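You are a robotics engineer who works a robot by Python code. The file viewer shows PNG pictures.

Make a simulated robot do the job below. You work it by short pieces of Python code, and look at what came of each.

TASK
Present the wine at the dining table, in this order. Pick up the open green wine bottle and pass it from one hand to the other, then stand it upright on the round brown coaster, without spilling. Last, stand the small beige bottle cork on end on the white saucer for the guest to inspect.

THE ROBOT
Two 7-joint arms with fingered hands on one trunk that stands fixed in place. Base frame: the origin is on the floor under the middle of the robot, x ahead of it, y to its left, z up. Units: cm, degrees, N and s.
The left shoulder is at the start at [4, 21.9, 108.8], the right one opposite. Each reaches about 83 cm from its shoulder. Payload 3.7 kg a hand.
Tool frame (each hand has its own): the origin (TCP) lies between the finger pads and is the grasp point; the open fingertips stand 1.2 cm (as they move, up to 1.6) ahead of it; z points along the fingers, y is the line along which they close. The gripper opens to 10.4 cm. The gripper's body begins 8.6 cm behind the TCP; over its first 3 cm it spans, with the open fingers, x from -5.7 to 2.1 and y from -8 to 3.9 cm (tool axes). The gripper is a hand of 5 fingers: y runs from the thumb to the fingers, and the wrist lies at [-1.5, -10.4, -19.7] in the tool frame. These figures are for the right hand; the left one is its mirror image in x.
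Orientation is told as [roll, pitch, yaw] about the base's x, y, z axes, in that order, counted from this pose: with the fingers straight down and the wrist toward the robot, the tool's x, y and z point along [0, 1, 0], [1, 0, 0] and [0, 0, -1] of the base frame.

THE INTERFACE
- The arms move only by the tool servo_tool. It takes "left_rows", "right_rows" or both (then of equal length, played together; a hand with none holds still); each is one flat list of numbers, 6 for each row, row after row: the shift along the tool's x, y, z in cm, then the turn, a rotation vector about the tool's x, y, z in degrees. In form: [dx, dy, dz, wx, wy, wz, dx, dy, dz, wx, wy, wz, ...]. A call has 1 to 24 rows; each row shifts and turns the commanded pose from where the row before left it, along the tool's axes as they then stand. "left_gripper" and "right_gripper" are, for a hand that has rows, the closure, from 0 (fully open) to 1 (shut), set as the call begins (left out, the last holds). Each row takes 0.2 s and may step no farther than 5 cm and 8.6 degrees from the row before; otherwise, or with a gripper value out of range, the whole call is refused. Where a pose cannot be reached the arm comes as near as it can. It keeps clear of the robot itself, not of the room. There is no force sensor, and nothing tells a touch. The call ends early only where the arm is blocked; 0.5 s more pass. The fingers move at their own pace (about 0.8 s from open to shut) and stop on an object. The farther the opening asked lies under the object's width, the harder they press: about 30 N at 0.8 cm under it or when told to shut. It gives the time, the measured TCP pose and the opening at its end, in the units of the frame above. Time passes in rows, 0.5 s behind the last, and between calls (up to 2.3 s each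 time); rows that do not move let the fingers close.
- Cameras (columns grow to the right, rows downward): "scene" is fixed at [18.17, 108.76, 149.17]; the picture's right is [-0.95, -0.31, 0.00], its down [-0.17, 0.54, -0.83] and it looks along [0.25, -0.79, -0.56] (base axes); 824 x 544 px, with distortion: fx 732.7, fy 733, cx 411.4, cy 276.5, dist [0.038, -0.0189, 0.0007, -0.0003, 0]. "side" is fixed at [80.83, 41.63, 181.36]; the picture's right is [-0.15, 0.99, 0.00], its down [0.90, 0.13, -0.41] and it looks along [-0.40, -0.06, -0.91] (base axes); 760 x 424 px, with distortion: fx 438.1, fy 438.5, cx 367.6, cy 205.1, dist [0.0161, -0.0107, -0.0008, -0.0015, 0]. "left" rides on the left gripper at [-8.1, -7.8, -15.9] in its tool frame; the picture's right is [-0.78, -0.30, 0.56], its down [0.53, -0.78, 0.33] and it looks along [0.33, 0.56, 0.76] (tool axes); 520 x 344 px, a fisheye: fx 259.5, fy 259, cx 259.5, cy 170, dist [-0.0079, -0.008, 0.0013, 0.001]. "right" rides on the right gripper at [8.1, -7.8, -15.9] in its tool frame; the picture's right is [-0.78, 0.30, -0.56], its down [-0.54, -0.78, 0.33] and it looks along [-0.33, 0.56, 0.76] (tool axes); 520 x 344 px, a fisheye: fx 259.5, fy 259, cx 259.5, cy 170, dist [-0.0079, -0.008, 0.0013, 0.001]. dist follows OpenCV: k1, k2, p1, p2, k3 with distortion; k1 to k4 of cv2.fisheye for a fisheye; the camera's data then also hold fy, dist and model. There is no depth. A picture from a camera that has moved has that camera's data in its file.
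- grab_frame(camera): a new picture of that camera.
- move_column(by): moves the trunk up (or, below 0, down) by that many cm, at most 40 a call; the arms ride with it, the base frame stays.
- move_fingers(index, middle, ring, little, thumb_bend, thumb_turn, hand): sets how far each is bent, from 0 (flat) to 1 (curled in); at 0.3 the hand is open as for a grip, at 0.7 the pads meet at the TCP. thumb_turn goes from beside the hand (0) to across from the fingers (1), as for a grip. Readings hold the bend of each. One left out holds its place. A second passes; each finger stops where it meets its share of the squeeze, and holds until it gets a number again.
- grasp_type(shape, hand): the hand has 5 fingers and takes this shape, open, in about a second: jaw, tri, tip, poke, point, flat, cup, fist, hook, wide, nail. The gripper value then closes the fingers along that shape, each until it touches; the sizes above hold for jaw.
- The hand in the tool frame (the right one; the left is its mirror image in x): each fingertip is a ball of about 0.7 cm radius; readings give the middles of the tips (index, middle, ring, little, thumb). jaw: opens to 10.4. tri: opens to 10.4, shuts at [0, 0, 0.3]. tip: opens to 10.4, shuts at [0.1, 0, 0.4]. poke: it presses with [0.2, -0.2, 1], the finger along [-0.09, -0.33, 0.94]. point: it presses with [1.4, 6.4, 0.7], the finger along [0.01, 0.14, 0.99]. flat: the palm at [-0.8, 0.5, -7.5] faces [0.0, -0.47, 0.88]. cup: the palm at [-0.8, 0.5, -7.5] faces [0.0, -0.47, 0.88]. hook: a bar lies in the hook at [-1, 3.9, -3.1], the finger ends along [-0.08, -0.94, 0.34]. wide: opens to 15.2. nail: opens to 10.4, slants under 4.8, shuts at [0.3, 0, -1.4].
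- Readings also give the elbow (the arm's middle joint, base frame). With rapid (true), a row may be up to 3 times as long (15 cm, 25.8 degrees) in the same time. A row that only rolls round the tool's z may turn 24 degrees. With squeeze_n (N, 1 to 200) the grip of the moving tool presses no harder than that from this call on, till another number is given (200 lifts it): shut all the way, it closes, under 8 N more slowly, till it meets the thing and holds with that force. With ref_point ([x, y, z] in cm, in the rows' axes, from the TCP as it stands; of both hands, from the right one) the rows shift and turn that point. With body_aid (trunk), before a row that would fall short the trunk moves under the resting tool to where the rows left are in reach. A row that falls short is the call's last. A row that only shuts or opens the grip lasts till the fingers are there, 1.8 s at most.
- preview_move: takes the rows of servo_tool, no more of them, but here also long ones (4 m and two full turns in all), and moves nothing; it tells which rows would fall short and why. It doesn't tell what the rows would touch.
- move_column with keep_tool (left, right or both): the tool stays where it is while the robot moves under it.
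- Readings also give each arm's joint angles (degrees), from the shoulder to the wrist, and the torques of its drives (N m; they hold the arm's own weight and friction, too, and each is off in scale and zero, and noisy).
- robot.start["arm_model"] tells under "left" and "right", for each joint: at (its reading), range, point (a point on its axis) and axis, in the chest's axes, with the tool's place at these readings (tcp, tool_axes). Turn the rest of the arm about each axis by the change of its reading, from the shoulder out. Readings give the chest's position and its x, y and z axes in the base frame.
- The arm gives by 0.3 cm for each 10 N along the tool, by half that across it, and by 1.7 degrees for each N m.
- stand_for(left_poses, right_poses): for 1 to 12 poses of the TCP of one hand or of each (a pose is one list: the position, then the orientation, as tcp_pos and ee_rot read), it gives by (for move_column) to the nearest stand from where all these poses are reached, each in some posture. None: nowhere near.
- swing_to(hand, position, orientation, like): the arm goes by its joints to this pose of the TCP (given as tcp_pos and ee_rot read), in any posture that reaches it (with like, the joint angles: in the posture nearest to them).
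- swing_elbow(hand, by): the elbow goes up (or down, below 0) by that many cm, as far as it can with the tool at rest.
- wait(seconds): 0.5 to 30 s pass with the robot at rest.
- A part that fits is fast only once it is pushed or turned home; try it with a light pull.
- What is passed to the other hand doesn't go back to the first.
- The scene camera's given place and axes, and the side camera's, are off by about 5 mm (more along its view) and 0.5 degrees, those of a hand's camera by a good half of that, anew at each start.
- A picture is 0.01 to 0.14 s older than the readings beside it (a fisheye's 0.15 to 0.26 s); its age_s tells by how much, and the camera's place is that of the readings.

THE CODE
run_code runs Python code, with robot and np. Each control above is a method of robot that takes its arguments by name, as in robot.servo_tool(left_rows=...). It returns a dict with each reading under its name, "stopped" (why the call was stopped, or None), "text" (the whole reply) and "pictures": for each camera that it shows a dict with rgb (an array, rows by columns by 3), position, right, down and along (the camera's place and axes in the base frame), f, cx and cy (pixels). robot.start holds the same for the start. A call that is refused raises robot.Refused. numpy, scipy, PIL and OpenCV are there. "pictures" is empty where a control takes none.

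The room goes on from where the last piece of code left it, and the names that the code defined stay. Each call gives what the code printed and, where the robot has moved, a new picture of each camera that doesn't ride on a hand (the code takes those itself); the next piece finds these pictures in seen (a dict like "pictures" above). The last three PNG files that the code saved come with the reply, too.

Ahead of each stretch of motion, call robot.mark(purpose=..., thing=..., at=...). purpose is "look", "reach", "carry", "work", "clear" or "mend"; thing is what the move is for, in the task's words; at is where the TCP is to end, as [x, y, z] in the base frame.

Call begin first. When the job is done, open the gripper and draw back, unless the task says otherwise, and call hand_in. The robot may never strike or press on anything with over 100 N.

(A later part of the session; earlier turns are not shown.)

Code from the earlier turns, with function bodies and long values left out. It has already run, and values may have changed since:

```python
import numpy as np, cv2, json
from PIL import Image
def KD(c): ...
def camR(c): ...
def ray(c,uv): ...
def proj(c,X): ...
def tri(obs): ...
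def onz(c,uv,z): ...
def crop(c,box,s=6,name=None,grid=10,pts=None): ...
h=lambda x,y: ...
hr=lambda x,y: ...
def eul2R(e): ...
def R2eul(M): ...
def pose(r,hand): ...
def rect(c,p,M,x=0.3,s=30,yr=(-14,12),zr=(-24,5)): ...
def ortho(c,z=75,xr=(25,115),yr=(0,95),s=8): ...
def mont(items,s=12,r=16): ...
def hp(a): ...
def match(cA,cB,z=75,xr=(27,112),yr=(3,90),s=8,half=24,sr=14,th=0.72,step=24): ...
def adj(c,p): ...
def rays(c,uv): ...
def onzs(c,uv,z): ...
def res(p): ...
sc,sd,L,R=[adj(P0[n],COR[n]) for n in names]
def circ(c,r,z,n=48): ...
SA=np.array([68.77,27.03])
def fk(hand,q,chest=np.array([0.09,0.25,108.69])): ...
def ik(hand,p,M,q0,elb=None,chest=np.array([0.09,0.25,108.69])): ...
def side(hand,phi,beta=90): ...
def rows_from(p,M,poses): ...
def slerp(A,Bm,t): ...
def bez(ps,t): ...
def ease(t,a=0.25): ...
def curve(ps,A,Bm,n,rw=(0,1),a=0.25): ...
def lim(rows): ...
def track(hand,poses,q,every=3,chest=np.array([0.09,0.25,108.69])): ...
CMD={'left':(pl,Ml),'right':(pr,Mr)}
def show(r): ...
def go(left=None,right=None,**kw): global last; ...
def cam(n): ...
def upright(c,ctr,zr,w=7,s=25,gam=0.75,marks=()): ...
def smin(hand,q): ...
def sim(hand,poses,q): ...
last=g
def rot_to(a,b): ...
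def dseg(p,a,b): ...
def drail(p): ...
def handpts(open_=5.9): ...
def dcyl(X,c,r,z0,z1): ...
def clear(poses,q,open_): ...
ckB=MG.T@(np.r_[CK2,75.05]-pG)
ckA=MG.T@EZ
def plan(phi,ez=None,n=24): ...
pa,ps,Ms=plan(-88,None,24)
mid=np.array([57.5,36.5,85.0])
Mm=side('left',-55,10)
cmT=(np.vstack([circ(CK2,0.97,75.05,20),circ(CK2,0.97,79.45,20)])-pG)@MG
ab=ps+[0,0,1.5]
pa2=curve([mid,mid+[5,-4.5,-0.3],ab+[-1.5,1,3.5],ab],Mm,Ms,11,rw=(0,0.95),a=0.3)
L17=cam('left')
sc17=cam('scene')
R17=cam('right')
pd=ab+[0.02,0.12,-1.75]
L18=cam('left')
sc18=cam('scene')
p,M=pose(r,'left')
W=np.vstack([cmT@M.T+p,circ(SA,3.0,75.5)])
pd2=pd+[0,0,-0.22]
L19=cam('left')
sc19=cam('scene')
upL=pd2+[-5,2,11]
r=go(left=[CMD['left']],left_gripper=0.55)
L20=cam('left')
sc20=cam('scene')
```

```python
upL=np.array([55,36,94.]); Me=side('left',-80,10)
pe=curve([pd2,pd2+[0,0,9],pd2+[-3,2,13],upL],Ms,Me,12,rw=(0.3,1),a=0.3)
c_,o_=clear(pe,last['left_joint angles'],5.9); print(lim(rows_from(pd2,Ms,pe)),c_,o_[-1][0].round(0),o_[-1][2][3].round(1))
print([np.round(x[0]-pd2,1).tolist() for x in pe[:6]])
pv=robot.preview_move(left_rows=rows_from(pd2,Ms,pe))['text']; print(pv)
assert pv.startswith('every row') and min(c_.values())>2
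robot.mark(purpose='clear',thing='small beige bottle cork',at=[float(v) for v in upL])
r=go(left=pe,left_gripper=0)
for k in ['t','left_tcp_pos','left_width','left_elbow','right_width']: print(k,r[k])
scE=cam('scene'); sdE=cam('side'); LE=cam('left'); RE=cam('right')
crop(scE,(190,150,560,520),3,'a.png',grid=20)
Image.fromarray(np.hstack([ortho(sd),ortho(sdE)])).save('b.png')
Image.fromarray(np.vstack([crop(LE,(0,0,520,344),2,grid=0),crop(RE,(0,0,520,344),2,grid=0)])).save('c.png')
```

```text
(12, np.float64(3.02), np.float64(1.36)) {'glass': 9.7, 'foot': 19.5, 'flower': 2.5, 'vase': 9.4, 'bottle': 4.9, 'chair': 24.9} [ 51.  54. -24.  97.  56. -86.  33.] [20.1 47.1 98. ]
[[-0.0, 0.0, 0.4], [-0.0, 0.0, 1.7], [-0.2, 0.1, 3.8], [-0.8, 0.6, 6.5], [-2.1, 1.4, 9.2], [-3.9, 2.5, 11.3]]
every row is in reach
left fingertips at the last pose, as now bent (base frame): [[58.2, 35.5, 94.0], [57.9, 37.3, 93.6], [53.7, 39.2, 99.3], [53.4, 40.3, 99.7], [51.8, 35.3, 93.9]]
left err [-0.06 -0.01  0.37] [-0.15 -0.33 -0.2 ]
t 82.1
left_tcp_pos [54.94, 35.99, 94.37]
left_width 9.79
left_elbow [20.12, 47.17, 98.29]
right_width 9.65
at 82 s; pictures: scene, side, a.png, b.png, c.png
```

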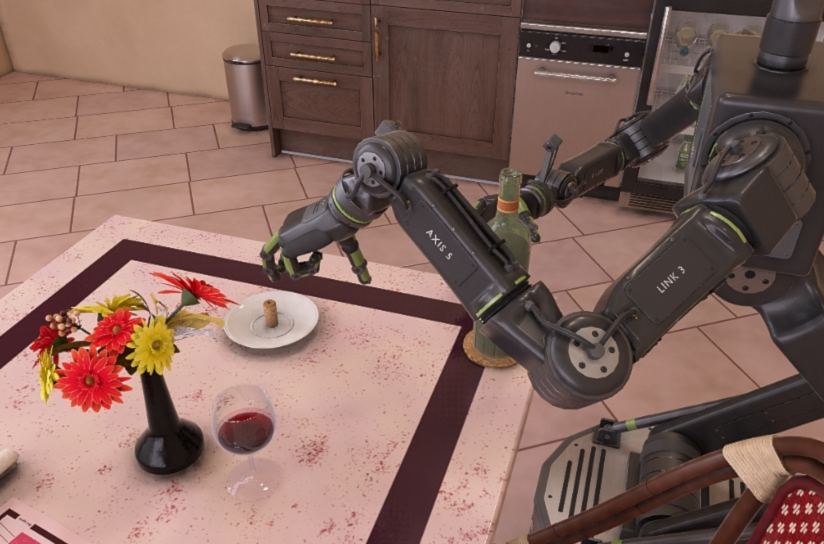

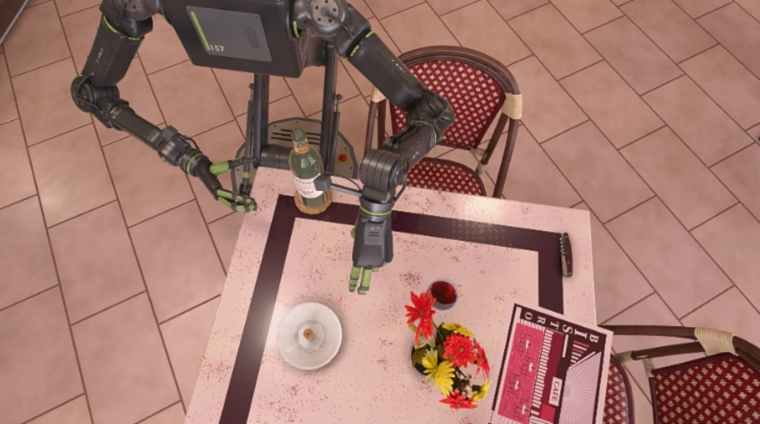

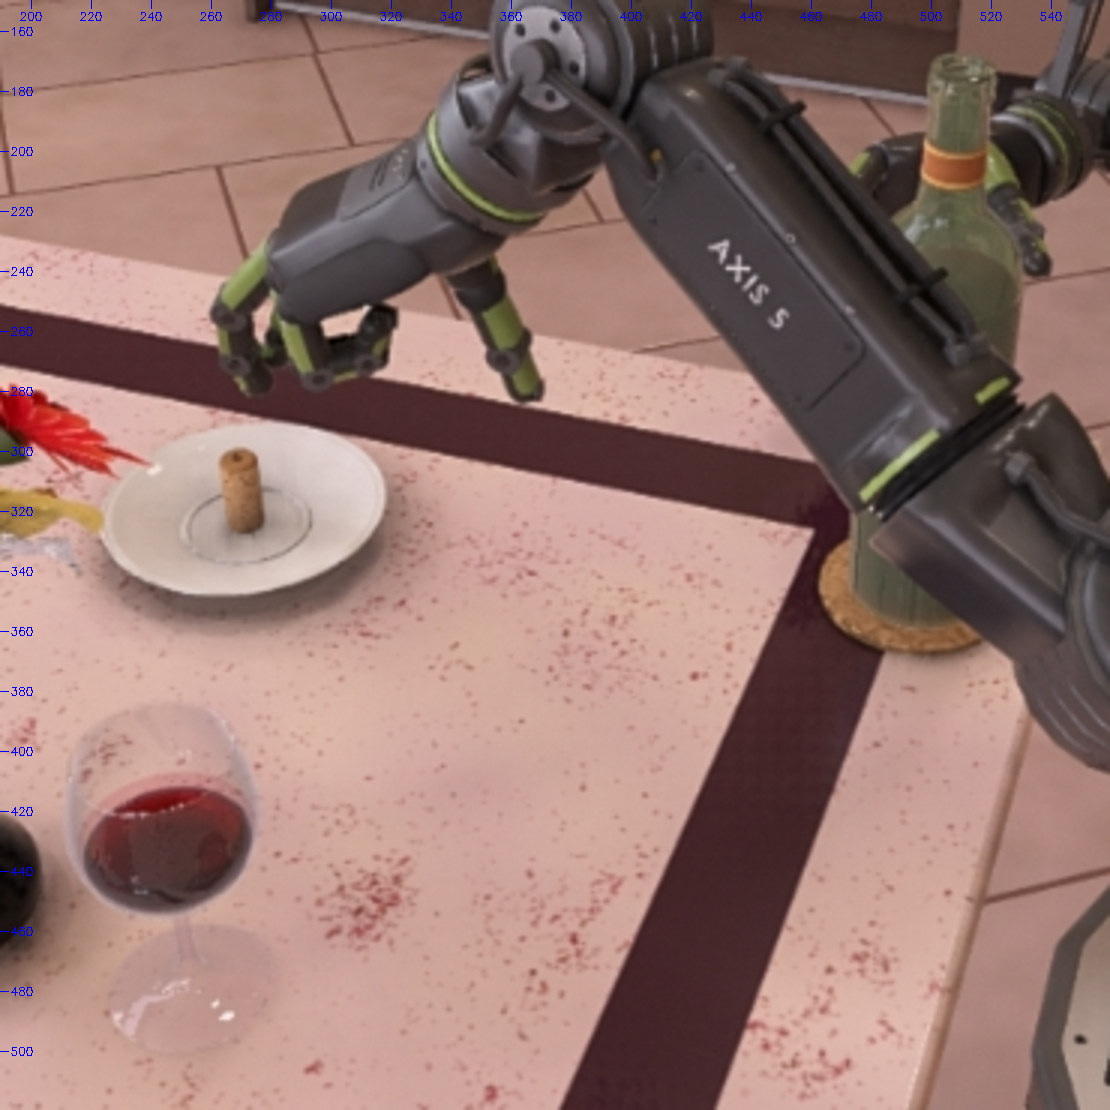

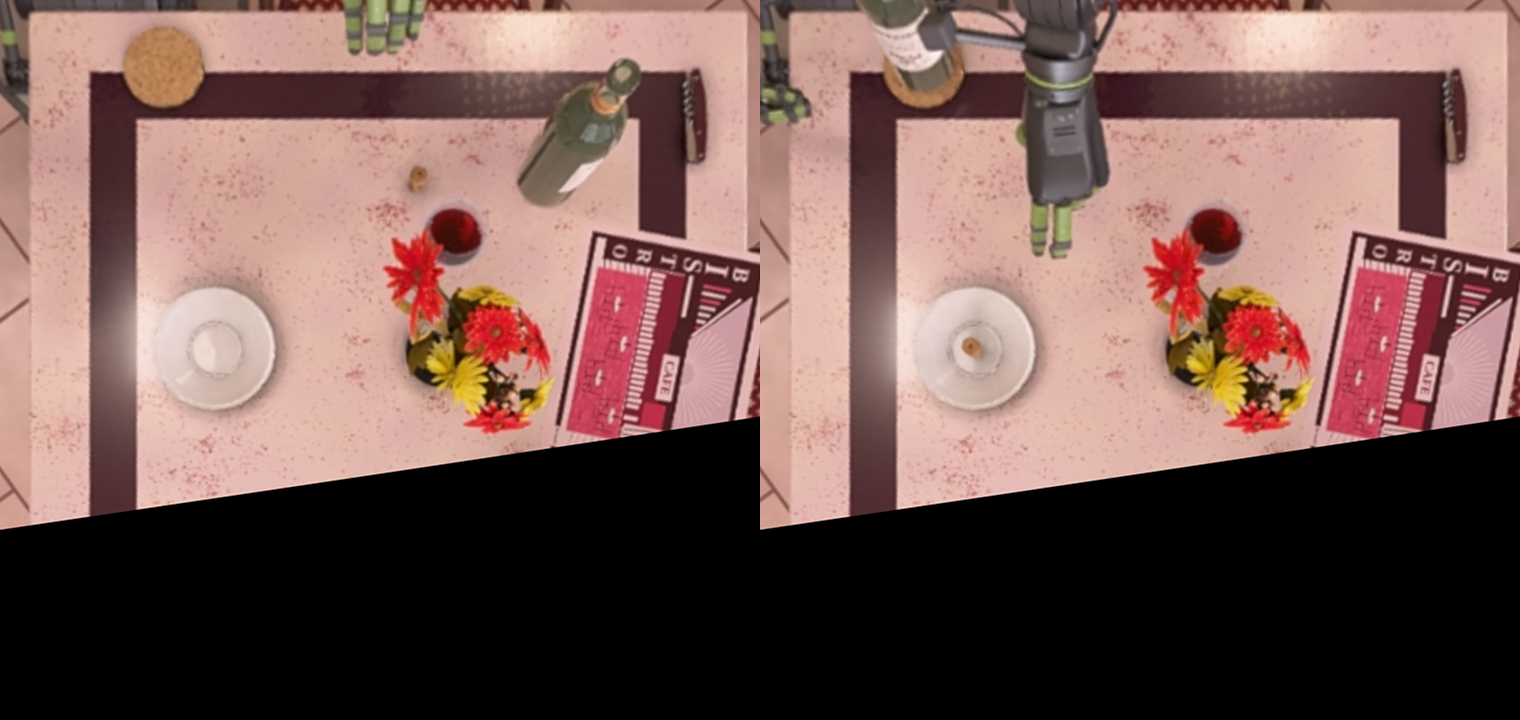

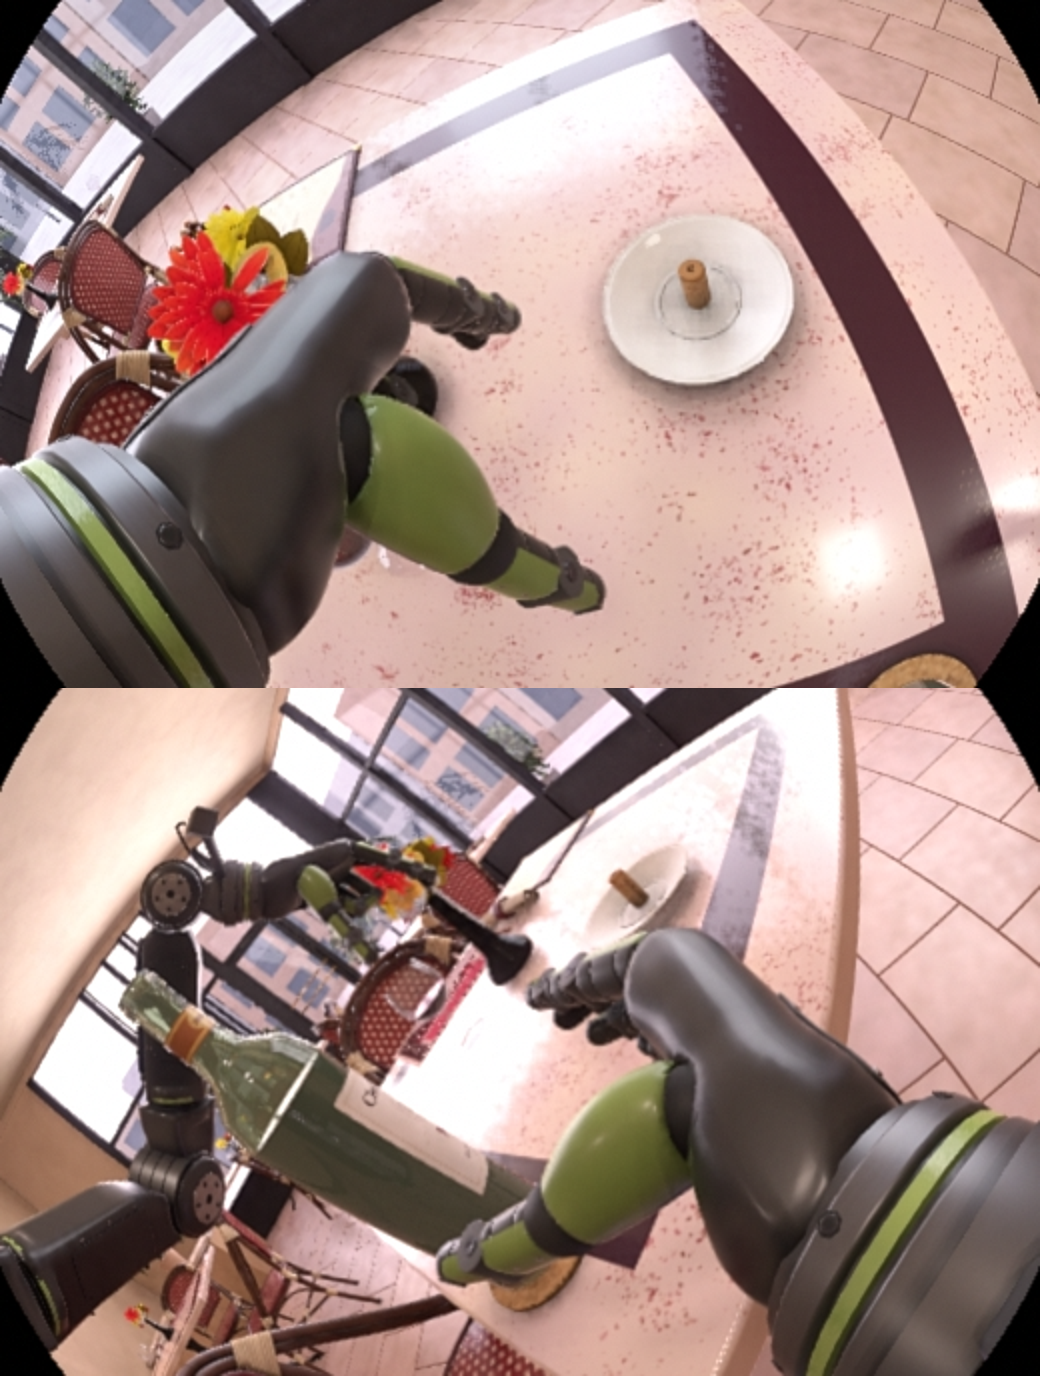

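Request:
hand_in()

```text
Handed in.
```

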